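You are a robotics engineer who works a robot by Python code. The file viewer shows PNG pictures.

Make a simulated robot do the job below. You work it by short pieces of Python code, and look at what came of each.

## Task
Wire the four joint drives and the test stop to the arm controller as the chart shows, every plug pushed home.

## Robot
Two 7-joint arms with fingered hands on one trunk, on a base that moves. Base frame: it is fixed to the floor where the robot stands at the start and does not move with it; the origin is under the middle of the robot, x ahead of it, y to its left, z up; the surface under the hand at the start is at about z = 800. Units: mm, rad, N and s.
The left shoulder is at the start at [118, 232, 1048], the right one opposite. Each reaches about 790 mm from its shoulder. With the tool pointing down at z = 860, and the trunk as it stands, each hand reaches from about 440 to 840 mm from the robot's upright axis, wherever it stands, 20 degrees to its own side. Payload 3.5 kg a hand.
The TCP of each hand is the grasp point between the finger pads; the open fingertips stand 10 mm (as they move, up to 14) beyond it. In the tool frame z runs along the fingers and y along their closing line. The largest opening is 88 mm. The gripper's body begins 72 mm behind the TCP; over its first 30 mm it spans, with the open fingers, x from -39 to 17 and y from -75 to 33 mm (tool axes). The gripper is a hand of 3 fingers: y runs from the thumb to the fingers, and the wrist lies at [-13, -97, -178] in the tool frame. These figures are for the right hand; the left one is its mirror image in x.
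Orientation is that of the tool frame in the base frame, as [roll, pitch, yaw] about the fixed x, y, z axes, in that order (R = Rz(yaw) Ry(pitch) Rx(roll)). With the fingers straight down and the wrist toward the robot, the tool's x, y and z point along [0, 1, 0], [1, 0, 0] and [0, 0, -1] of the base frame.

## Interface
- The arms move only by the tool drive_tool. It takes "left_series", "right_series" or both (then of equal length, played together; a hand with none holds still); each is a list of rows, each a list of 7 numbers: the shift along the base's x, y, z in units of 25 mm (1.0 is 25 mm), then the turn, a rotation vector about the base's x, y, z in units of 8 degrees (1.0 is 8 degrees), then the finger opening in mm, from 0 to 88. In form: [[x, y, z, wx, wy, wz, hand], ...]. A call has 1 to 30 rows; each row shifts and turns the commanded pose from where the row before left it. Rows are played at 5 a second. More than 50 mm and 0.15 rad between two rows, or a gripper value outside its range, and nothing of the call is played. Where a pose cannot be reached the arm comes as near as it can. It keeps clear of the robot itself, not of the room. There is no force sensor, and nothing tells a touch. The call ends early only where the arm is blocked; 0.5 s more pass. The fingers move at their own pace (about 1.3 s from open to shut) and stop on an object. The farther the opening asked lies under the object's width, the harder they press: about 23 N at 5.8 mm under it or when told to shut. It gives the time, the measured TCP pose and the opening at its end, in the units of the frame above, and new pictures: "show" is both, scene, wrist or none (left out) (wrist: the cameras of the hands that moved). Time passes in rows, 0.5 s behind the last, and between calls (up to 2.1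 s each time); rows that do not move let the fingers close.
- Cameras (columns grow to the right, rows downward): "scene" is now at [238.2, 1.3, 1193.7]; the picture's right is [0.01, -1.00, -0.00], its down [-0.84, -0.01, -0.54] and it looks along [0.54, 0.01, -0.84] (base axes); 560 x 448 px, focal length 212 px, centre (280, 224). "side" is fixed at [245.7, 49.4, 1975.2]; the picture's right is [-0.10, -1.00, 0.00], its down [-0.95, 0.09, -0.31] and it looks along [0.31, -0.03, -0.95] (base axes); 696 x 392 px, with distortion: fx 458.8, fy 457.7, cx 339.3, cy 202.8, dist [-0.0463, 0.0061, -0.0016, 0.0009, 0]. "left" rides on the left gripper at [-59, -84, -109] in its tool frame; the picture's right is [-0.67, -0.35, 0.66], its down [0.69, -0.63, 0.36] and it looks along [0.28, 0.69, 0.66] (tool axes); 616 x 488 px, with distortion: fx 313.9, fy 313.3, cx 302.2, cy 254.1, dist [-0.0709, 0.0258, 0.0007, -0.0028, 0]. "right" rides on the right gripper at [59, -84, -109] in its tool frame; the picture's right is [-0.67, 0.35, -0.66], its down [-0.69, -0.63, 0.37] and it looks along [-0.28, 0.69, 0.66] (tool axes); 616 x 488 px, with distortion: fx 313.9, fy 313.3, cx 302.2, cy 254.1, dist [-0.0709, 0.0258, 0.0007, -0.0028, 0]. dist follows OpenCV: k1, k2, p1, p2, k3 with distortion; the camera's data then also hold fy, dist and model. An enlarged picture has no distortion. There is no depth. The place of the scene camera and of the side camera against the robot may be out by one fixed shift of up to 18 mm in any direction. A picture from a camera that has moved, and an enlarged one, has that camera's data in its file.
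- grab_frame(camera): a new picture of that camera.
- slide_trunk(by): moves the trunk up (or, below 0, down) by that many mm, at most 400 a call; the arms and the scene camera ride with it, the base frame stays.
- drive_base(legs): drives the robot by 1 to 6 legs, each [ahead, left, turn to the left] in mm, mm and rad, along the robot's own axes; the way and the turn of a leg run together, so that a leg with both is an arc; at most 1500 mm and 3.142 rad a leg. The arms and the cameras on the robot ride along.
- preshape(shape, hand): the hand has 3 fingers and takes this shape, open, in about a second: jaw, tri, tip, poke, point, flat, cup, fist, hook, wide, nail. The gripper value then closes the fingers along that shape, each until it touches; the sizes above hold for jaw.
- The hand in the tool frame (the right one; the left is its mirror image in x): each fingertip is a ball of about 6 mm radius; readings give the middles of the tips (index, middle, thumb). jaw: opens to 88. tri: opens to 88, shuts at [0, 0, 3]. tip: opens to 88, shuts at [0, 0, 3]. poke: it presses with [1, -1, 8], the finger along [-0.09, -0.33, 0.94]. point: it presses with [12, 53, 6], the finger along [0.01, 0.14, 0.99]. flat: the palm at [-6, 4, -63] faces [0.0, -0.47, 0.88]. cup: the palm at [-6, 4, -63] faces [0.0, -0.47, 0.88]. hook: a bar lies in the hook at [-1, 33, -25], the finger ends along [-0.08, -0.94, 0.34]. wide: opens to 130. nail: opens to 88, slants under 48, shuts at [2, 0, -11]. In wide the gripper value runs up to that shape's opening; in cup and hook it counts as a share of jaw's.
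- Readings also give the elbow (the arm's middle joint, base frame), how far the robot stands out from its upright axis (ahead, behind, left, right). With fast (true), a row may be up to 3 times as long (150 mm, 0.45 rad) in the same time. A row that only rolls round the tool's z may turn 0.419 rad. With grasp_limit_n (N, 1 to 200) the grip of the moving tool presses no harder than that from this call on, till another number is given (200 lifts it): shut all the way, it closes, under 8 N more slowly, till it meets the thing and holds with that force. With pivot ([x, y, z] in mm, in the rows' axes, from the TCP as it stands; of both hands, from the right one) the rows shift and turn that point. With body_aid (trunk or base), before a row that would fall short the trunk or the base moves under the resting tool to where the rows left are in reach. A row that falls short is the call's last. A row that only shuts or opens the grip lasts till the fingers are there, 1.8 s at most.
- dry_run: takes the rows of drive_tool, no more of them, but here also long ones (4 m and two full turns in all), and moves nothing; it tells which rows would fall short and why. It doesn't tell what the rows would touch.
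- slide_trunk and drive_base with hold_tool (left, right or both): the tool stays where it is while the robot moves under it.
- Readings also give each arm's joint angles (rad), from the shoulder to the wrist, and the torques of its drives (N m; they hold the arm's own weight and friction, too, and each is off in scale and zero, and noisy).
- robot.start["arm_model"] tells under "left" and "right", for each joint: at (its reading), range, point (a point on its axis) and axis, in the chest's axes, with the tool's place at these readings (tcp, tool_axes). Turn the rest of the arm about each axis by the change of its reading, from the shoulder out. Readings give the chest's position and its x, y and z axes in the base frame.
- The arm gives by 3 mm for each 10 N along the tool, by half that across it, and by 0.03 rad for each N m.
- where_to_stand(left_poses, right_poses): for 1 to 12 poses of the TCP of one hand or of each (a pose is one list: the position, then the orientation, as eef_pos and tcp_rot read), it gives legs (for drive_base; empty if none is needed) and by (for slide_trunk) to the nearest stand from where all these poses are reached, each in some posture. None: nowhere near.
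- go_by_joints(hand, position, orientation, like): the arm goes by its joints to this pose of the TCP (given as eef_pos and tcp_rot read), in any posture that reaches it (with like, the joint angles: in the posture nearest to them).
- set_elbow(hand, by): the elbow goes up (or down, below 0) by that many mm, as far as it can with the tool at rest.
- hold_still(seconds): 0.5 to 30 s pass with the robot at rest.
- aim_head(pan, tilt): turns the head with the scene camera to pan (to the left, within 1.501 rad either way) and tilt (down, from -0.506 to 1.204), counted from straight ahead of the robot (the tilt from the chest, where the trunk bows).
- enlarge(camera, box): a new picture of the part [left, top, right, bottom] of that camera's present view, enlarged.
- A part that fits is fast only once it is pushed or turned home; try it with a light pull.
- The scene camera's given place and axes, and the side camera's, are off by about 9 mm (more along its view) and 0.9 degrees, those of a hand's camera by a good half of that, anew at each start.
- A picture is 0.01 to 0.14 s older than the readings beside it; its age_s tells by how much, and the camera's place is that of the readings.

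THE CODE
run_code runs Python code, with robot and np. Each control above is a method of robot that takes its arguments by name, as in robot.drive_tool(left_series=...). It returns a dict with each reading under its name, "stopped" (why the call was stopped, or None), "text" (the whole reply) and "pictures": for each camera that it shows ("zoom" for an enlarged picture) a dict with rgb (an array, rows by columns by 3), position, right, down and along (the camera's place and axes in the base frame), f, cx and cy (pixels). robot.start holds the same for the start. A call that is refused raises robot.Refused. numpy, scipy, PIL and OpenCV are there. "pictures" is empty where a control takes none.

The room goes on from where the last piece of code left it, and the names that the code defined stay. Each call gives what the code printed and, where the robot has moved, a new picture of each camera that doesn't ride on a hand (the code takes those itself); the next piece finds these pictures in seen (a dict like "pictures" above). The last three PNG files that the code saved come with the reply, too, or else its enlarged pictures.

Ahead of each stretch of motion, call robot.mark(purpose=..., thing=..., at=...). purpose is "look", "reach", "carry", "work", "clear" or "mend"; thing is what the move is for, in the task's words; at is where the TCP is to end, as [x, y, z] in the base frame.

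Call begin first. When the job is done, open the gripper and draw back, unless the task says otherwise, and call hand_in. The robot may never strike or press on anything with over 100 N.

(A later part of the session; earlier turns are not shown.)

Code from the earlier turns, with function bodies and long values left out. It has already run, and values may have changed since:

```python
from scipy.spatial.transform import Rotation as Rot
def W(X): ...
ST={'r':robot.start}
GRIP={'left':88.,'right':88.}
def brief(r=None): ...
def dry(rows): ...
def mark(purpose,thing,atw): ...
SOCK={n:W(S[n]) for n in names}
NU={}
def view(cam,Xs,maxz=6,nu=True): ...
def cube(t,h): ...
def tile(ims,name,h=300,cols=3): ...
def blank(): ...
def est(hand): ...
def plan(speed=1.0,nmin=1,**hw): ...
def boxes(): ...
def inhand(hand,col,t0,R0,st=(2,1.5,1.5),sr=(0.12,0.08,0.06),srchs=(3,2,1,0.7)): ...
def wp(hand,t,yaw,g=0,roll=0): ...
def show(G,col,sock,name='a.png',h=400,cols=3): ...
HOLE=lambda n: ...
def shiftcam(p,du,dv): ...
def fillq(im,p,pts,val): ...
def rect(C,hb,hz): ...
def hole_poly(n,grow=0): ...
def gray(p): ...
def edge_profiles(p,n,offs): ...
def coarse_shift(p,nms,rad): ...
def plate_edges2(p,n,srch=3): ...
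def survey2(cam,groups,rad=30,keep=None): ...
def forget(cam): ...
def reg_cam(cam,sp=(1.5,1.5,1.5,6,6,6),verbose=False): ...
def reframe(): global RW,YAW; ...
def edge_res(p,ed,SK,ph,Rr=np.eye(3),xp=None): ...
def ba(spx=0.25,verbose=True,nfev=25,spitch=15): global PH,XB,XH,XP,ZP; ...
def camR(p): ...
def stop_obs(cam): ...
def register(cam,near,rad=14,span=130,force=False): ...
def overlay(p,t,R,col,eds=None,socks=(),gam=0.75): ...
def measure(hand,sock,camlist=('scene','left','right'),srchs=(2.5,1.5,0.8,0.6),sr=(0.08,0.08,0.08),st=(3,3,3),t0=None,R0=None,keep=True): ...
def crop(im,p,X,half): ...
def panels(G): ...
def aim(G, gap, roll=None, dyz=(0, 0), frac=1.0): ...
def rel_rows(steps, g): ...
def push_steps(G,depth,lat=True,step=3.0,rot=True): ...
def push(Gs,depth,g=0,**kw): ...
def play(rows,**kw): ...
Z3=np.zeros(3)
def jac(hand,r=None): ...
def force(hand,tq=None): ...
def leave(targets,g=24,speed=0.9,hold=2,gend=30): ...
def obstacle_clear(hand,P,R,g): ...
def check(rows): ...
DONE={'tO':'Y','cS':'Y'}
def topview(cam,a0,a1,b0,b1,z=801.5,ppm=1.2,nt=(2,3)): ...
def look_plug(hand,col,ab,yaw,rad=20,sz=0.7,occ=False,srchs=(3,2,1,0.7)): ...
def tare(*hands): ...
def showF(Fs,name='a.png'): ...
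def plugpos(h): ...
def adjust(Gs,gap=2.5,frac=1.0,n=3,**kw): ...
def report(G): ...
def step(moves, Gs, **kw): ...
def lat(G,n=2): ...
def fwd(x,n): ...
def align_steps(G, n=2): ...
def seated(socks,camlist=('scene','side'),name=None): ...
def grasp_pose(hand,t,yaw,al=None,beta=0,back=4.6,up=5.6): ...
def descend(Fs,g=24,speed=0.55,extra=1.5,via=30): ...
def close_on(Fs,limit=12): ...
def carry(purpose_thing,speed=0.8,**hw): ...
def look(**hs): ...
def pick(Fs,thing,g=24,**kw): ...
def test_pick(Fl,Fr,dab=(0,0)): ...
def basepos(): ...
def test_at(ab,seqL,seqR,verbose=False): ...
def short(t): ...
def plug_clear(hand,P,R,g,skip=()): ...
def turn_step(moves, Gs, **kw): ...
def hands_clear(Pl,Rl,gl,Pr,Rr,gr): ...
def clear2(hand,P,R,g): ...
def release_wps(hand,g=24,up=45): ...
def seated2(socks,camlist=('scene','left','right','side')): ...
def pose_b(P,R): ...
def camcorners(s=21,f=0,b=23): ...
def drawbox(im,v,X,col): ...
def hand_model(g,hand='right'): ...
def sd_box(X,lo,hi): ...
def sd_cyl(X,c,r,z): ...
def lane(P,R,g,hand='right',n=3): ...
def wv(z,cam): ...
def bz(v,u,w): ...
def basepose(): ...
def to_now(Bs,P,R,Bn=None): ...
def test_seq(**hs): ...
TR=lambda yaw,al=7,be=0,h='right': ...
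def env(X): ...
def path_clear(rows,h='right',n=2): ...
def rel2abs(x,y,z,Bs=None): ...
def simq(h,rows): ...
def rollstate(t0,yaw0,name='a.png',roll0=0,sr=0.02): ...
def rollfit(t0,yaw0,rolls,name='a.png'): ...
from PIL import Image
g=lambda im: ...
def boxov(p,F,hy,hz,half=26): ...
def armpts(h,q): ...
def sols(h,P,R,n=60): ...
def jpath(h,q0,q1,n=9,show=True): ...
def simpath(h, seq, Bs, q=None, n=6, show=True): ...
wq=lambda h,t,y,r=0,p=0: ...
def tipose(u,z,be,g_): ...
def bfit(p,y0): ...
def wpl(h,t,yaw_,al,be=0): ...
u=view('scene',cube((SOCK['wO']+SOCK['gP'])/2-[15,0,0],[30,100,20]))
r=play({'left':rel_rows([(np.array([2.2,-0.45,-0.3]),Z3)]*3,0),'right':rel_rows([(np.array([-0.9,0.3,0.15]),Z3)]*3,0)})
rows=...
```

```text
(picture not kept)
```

```python
r=play({'left':rel_rows([(np.array([0,0.7,0.1]),Z3)]*2,0)})
P,R=est('left'); G=inhand('left','B',R.T@(SOCK['wO']-[14.2,0,0]-P+[0.3,1.0,0.8]),R.T,st=(2,2,2),sr=(0.05,0.05,0.08)); print(np.degrees(Rot.from_matrix(G['R']).as_rotvec()).round(1),force('left'))
yw=np.degrees(Rot.from_matrix(G['R']).as_rotvec())[2]
if abs(yw)<2.6:
    hw={}
    for h,w in {'left':[(np.array([560,-320,935.]),TR(5,7,0,'left'),40),(np.array([480,-230,965.]),TR(12,7,0,'left'),50)],'right':[(np.array([565,-478,935.]),TR(0,7,0,'right'),40),(np.array([490,-485,965.]),TR(0,7,0,'right'),50)]}.items():
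        P,R=est(h); GRIP[h]=16.; bk=3.0 if h=='left' else 1.5
        hw[h]=[(P+[-0.5,0,1.0],R,16),(P+[-bk-1.5,0,13],R,16),(P+[-bk-18,0,45],R,16)]+w
    rows=plan(speed=0.8,**hw)
    for h in rows: rows[h]=[[0,0,0,0,0,0,16.]]+rows[h]
    txt=dry(rows); print(txt.split('\n')[0],check(rows))
    if 'short' not in txt:
        mark('clear','blue cable at WRIST OUT and GRIPPER IN',hw['left'][-1][0]); r=play(rows); brief()
        o=seated2(['wP','wI','wO','gP','gI'],('scene','left','right','side'))
        u=view('scene',cube((SOCK['wO']+SOCK['gP'])/2-[15,-15,0],[30,120,20])); Image.fromarray(g(u['rgb'])).resize((1120,896),Image.LANCZOS).save('a.png')
```

```text
read-cmd {'left': [23.6, -254.7, -1.1], 'right': [-248.9, -393.2, -4.8]}
left in hand [-1.93 -1.12  5.54] roll,pitch,yaw [0.51 0.18 0.81] [4] 0.09 sd [0.41 0.62 0.79] [1.98 2.   1.7 ]
[-0.4 -0.1  0.9] [ 4.61  1.36 -1.46]
every row is in reach {'left': (np.float64(-3.0), 0), 'right': (np.float64(-4.4), 0), 'hands': 23, 'span': 255}
read-cmd {'left': [27.9, -250.1, -1.8], 'right': [-248.2, -390.0, -4.4]}
left [ 484.25 -226.12  964.1 ] g 49.8 q [ 1.97  1.06 -1.28  2.04  1.93 -1.13  0.53] elb [ 417.43  153.71 1135.6 ]
right [ 491.2  -481.23  965.9 ] g 49.3 q [ 1.17  1.04 -0.2   1.67  2.62 -2.21 -0.1 ] elb [ 264.58 -662.69  979.1 ]
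base [   2.84 -175.31] -7.65 t 313.0 stopped None
wP gap 0.4 +- 0.1 edge gap 0.39 tip yz [ 0.05 -0.14] rpy [ 0.2 -0.   0.1] [1, 5, 3, 5] 0.44
wI gap 0.75 +- 0.16 edge gap 0.5 tip yz [-0.01  0.25] rpy [ 1.8 -1.2 -1.3] [6, 6, 1, 5] 0.36
wO gap 0.69 +- 0.17 edge gap 0.52 tip yz [0.43 0.38] rpy [-0.1 -1.5  0.2] [6, 4, 0, 5] 0.33
gP gap 0.77 +- 0.1 edge gap 0.18 tip yz [-0.22  0.29] rpy [ 0.9 -2.7 -3.3] [6, 0, 4, 5] 0.42
gI gap 0.21 +- 0.08 edge gap 0.16 tip yz [-0.32  0.08] rpy [-0.2 -0.4 -0.1] [6, 1, 6, 5] 0.33
at 313 s; pictures: scene, side, a.png
```

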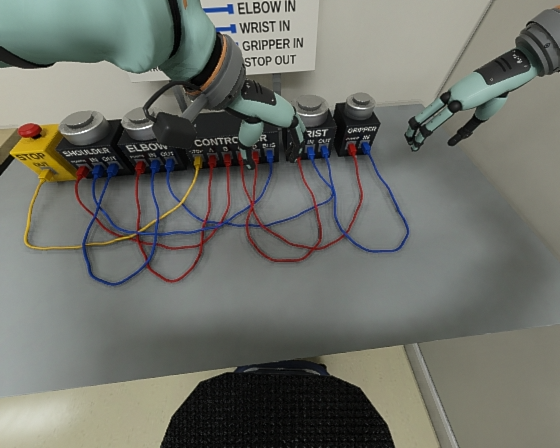

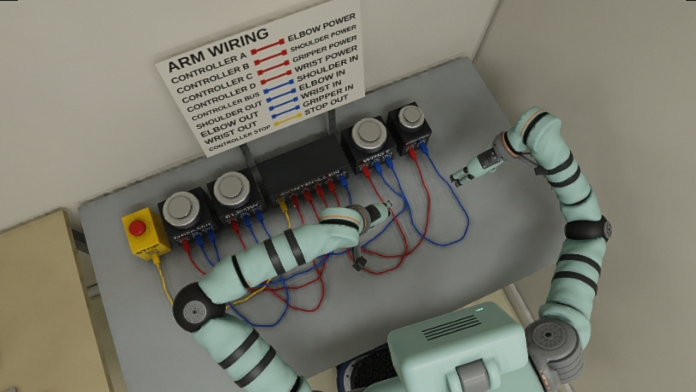

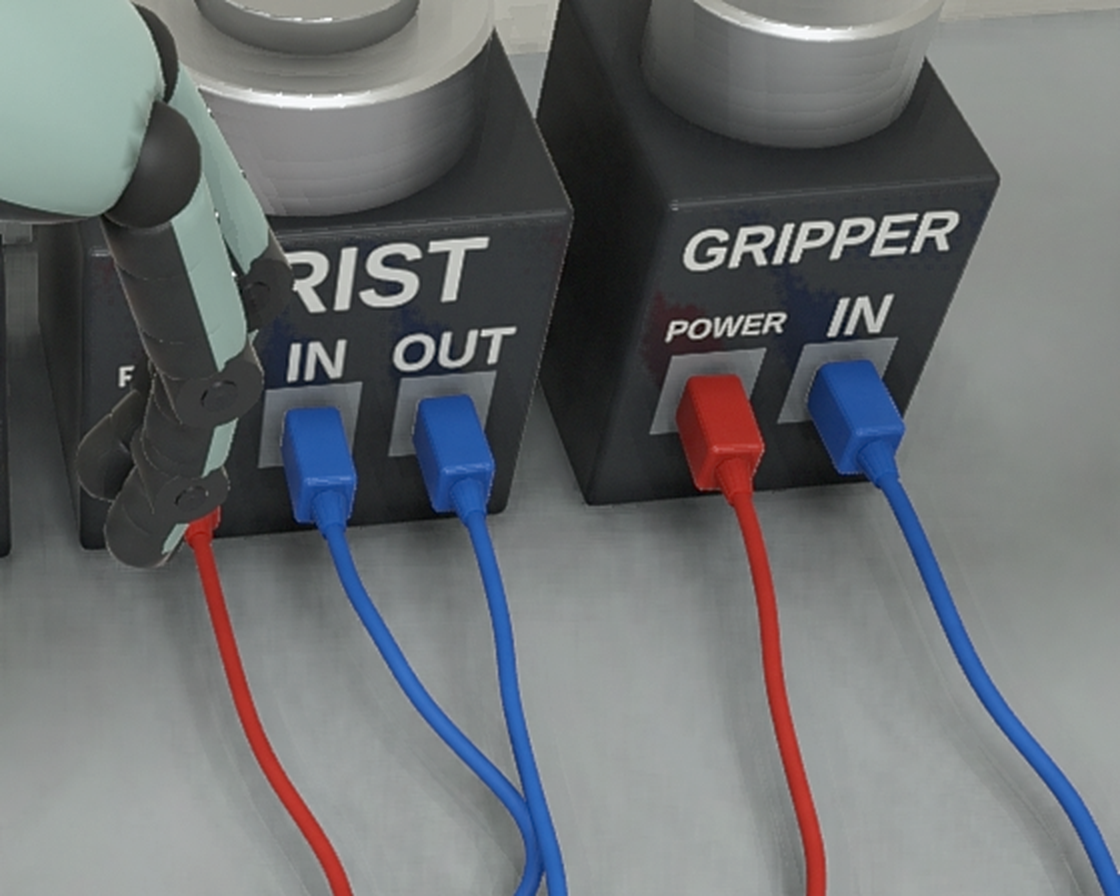

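```python
order=sorted(DONE,key=lambda n:-SOCK[n][1]); print([(n,round(SOCK[n][1])) for n in order],len(order))
grp=[order[0:4],order[4:7],order[7:10],order[10:13],order[13:16],order[16:18]]
ims=[];ims2=[]
for gq in grp:
    seated2(gq,('scene','left','right','side'))
    c=np.mean([SOCK[n] for n in gq],0)-[15,0,0]; hb=abs(SOCK[gq[0]][1]-SOCK[gq[-1]][1])/2+25
    for cam,L in(('scene',ims),('side',ims2)):
        u=view(cam,cube(c,[35,hb,25]))
        if u is not None: L.append(g(u['rgb']))
tile(ims,'a.png',h=420); tile(ims2,'b.png',h=330)
```

```text
[('tO', 286), ('sP', 205), ('sI', 171), ('sO', 137), ('eP', 75), ('eI', 41), ('eO', 7), ('cS', -59), ('cA', -93), ('cB', -128), ('cC', -162), ('cD', -196), ('cU', -230), ('wP', -296), ('wI', -330), ('wO', -364), ('gP', -434), ('gI', -468)] 18
tO gap 0.55 +- 0.17 edge gap 0.47 tip yz [-0.03  0.09] rpy [ 0.6 -0.5 -0.3] [5, 0, 5] 0.19
sP gap 0.41 +- 0.15 edge gap 0.33 tip yz [-0.06  0.26] rpy [-1.3 -0.5 -0.3] [6, 2, 5] 0.25
sI gap 0.94 +- 0.15 edge gap 0.61 tip yz [-0.1   0.64] rpy [-1.  -2.1  1.2] [5, 2, 5] 0.33
sO gap 0.57 +- 0.14 edge gap 0.34 tip yz [-0.17  0.4 ] rpy [ 0.6 -0.9 -1.3] [5, 4, 5] 0.44
eP gap 0.62 +- 0.14 edge gap 0.36 tip yz [0.16 0.17] rpy [-1.3  0.4  2.1] [6, 4, 5] 0.39
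eI gap 0.67 +- 0.16 edge gap 0.53 tip yz [-0.05  0.47] rpy [-1.6 -0.4  0.9] [5, 3, 5] 0.53
eO gap 0.79 +- 0.14 edge gap 0.56 tip yz [-0.07  0.51] rpy [ 0.2 -1.8 -0.5] [6, 4, 5] 0.44
cS gap 0.62 +- 0.12 edge gap 0.46 tip yz [0.2  0.33] rpy [ 0.5 -1.1 -0.4] [6, 4, 5] 0.4
cA gap 0.83 +- 0.22 edge gap 0.51 tip yz [-0.04  0.26] rpy [-1.9 -1.1 -2.1] [6, 0, 6] 0.47
cB gap 0.77 +- 0.21 edge gap 0.53 tip yz [0.11 0.02] rpy [-1.7 -0.7  1.6] [5, 0, 5] 0.34
cC gap 0.67 +- 0.22 edge gap 0.6 tip yz [-0.04  0.15] rpy [ 1.4  0.4 -0.3] [3, 0, 5] 0.31
cD gap 0.74 +- 0.22 edge gap 0.6 tip yz [0.1  0.13] rpy [ 0.8 -0.1 -1.3] [4, 5, 0, 5] 0.53
cU gap 0.36 +- 0.11 edge gap 0.13 tip yz [-0.16  0.32] rpy [ 1.1 -2.   0.2] [5, 0, 4, 5] 0.5
wP gap 0.43 +- 0.1 edge gap 0.42 tip yz [ 0.07 -0.11] rpy [ 0.2 -0.   0.1] [1, 5, 3, 5] 0.44
wI gap 0.72 +- 0.16 edge gap 0.46 tip yz [-0.01  0.24] rpy [ 2.  -1.2 -1.2] [6, 6, 1, 5] 0.34
wO gap 0.71 +- 0.17 edge gap 0.53 tip yz [0.47 0.41] rpy [-0.1 -1.4  0.3] [6, 4, 0, 5] 0.33
gP gap 0.76 +- 0.09 edge gap 0.18 tip yz [-0.18  0.3 ] rpy [ 1.  -2.7 -3.2] [6, 0, 4, 5] 0.41
gI gap 0.23 +- 0.08 edge gap 0.17 tip yz [-0.33  0.1 ] rpy [-0.2 -0.5 -0.1] [6, 1, 6, 5] 0.34
at 313 s; pictures: a.png, b.png
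```

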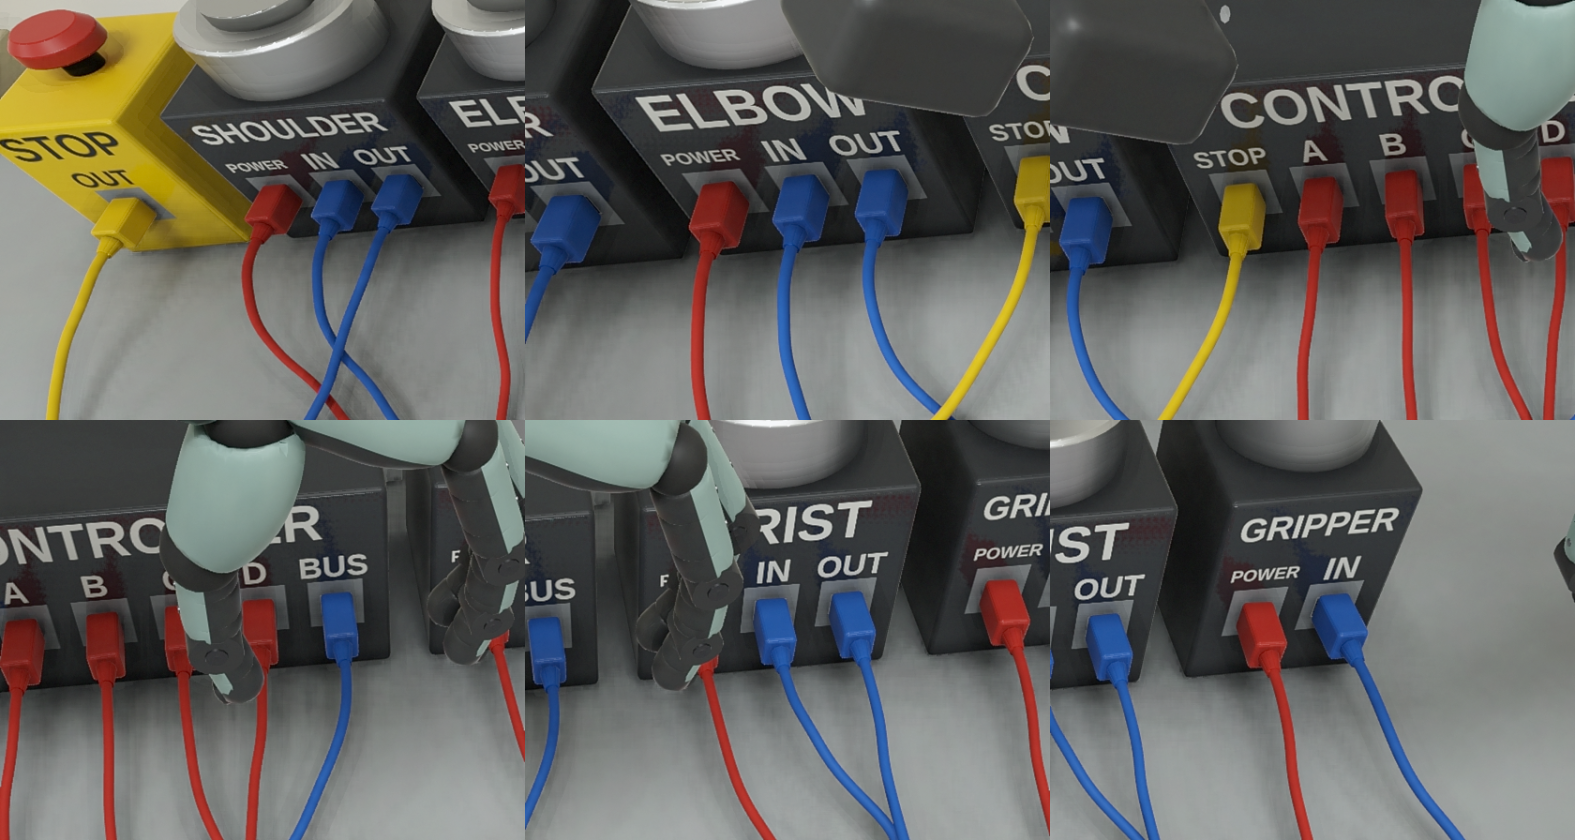

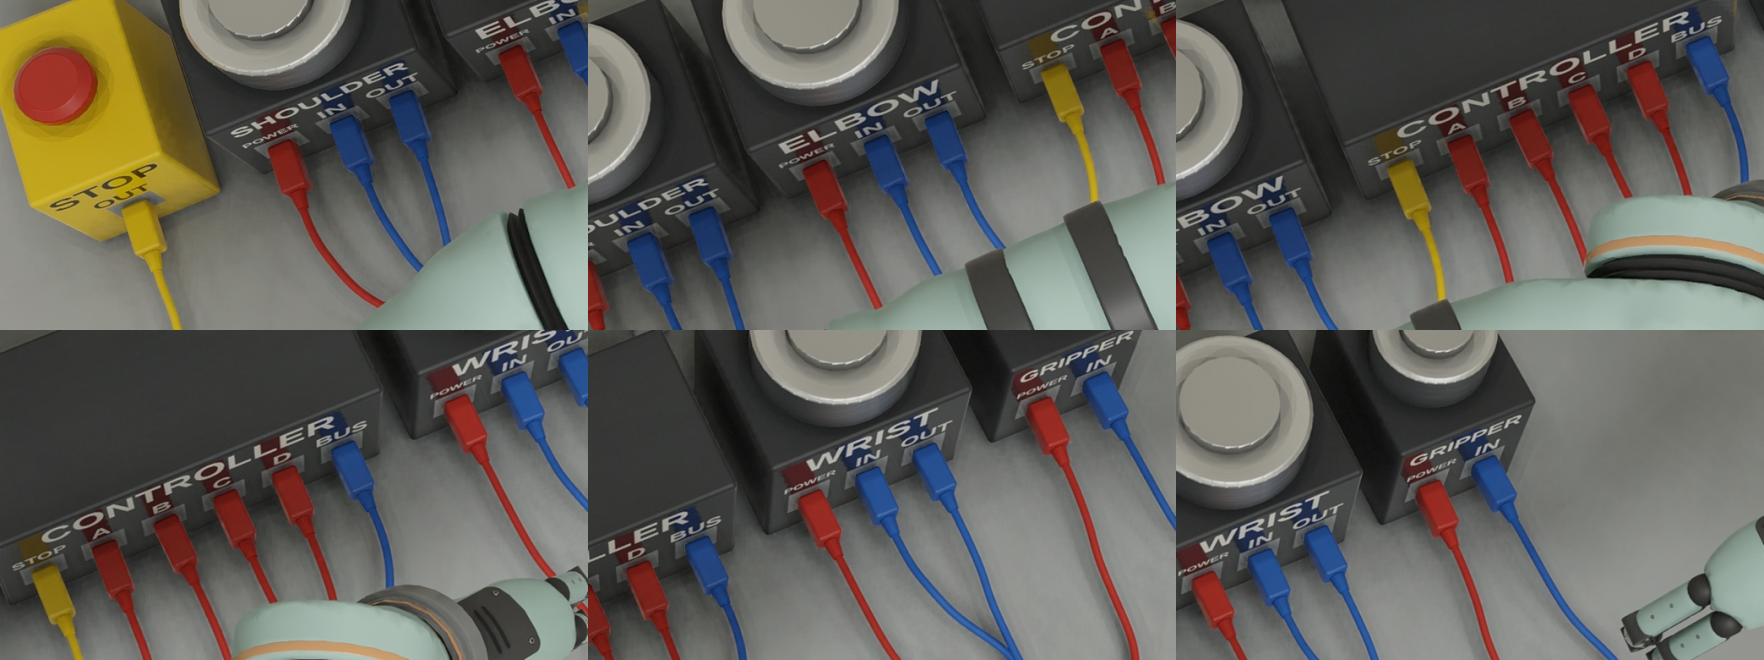

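```python
A=topview('scene',250,700,-600,360,ppm=1.6,nt=(2,4)); Image.fromarray(g(A)).save('a.png')
z=robot.enlarge(camera='side',box=[140,0,390,160])['pictures']['zoom']; Image.fromarray(z['rgb']).save('b.png')
```

```text
at 313 s; pictures: a.png, b.png
```

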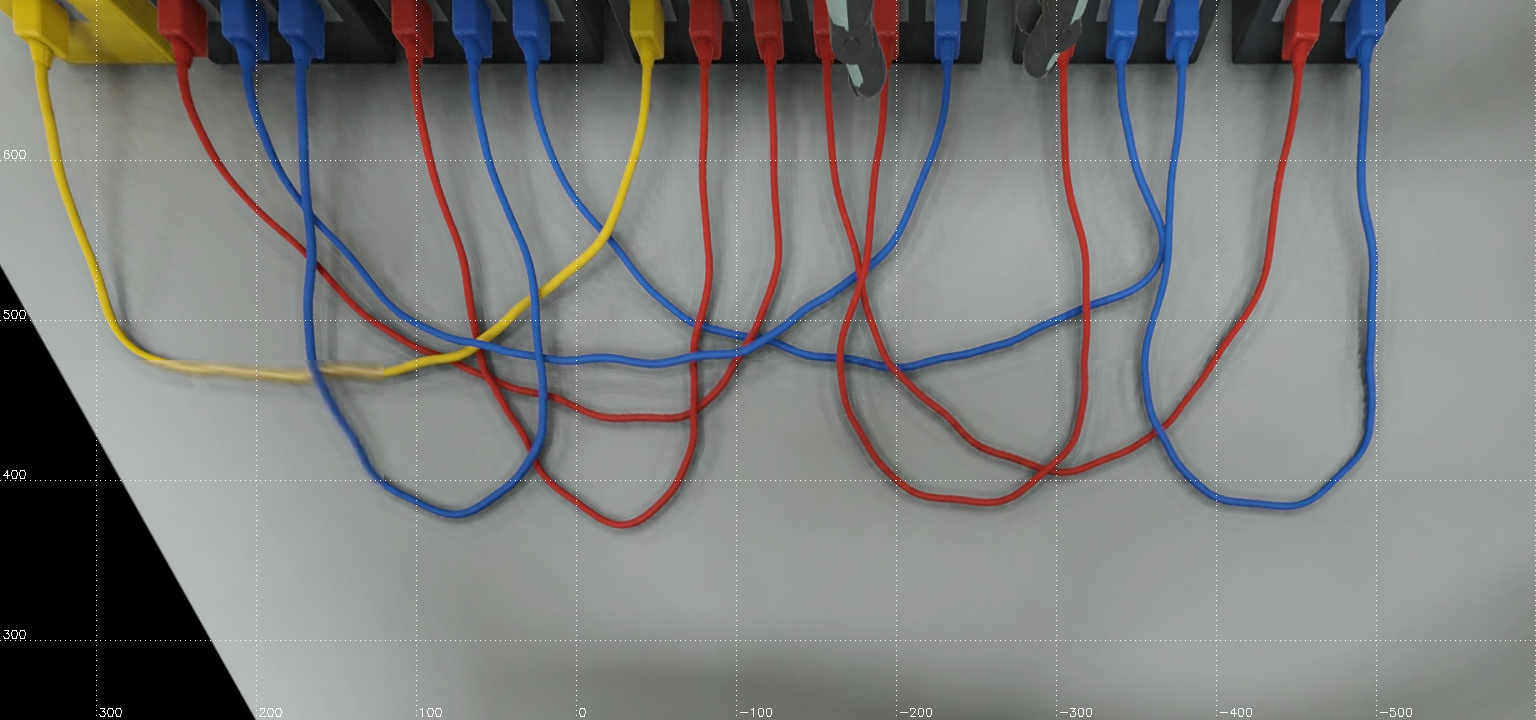

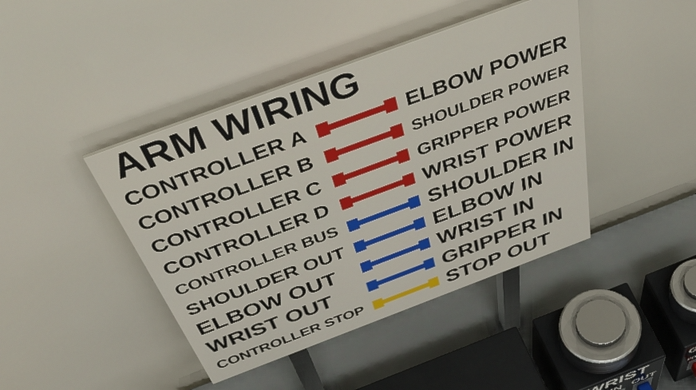

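Request:
hand_in()

```text
Handed in.
```

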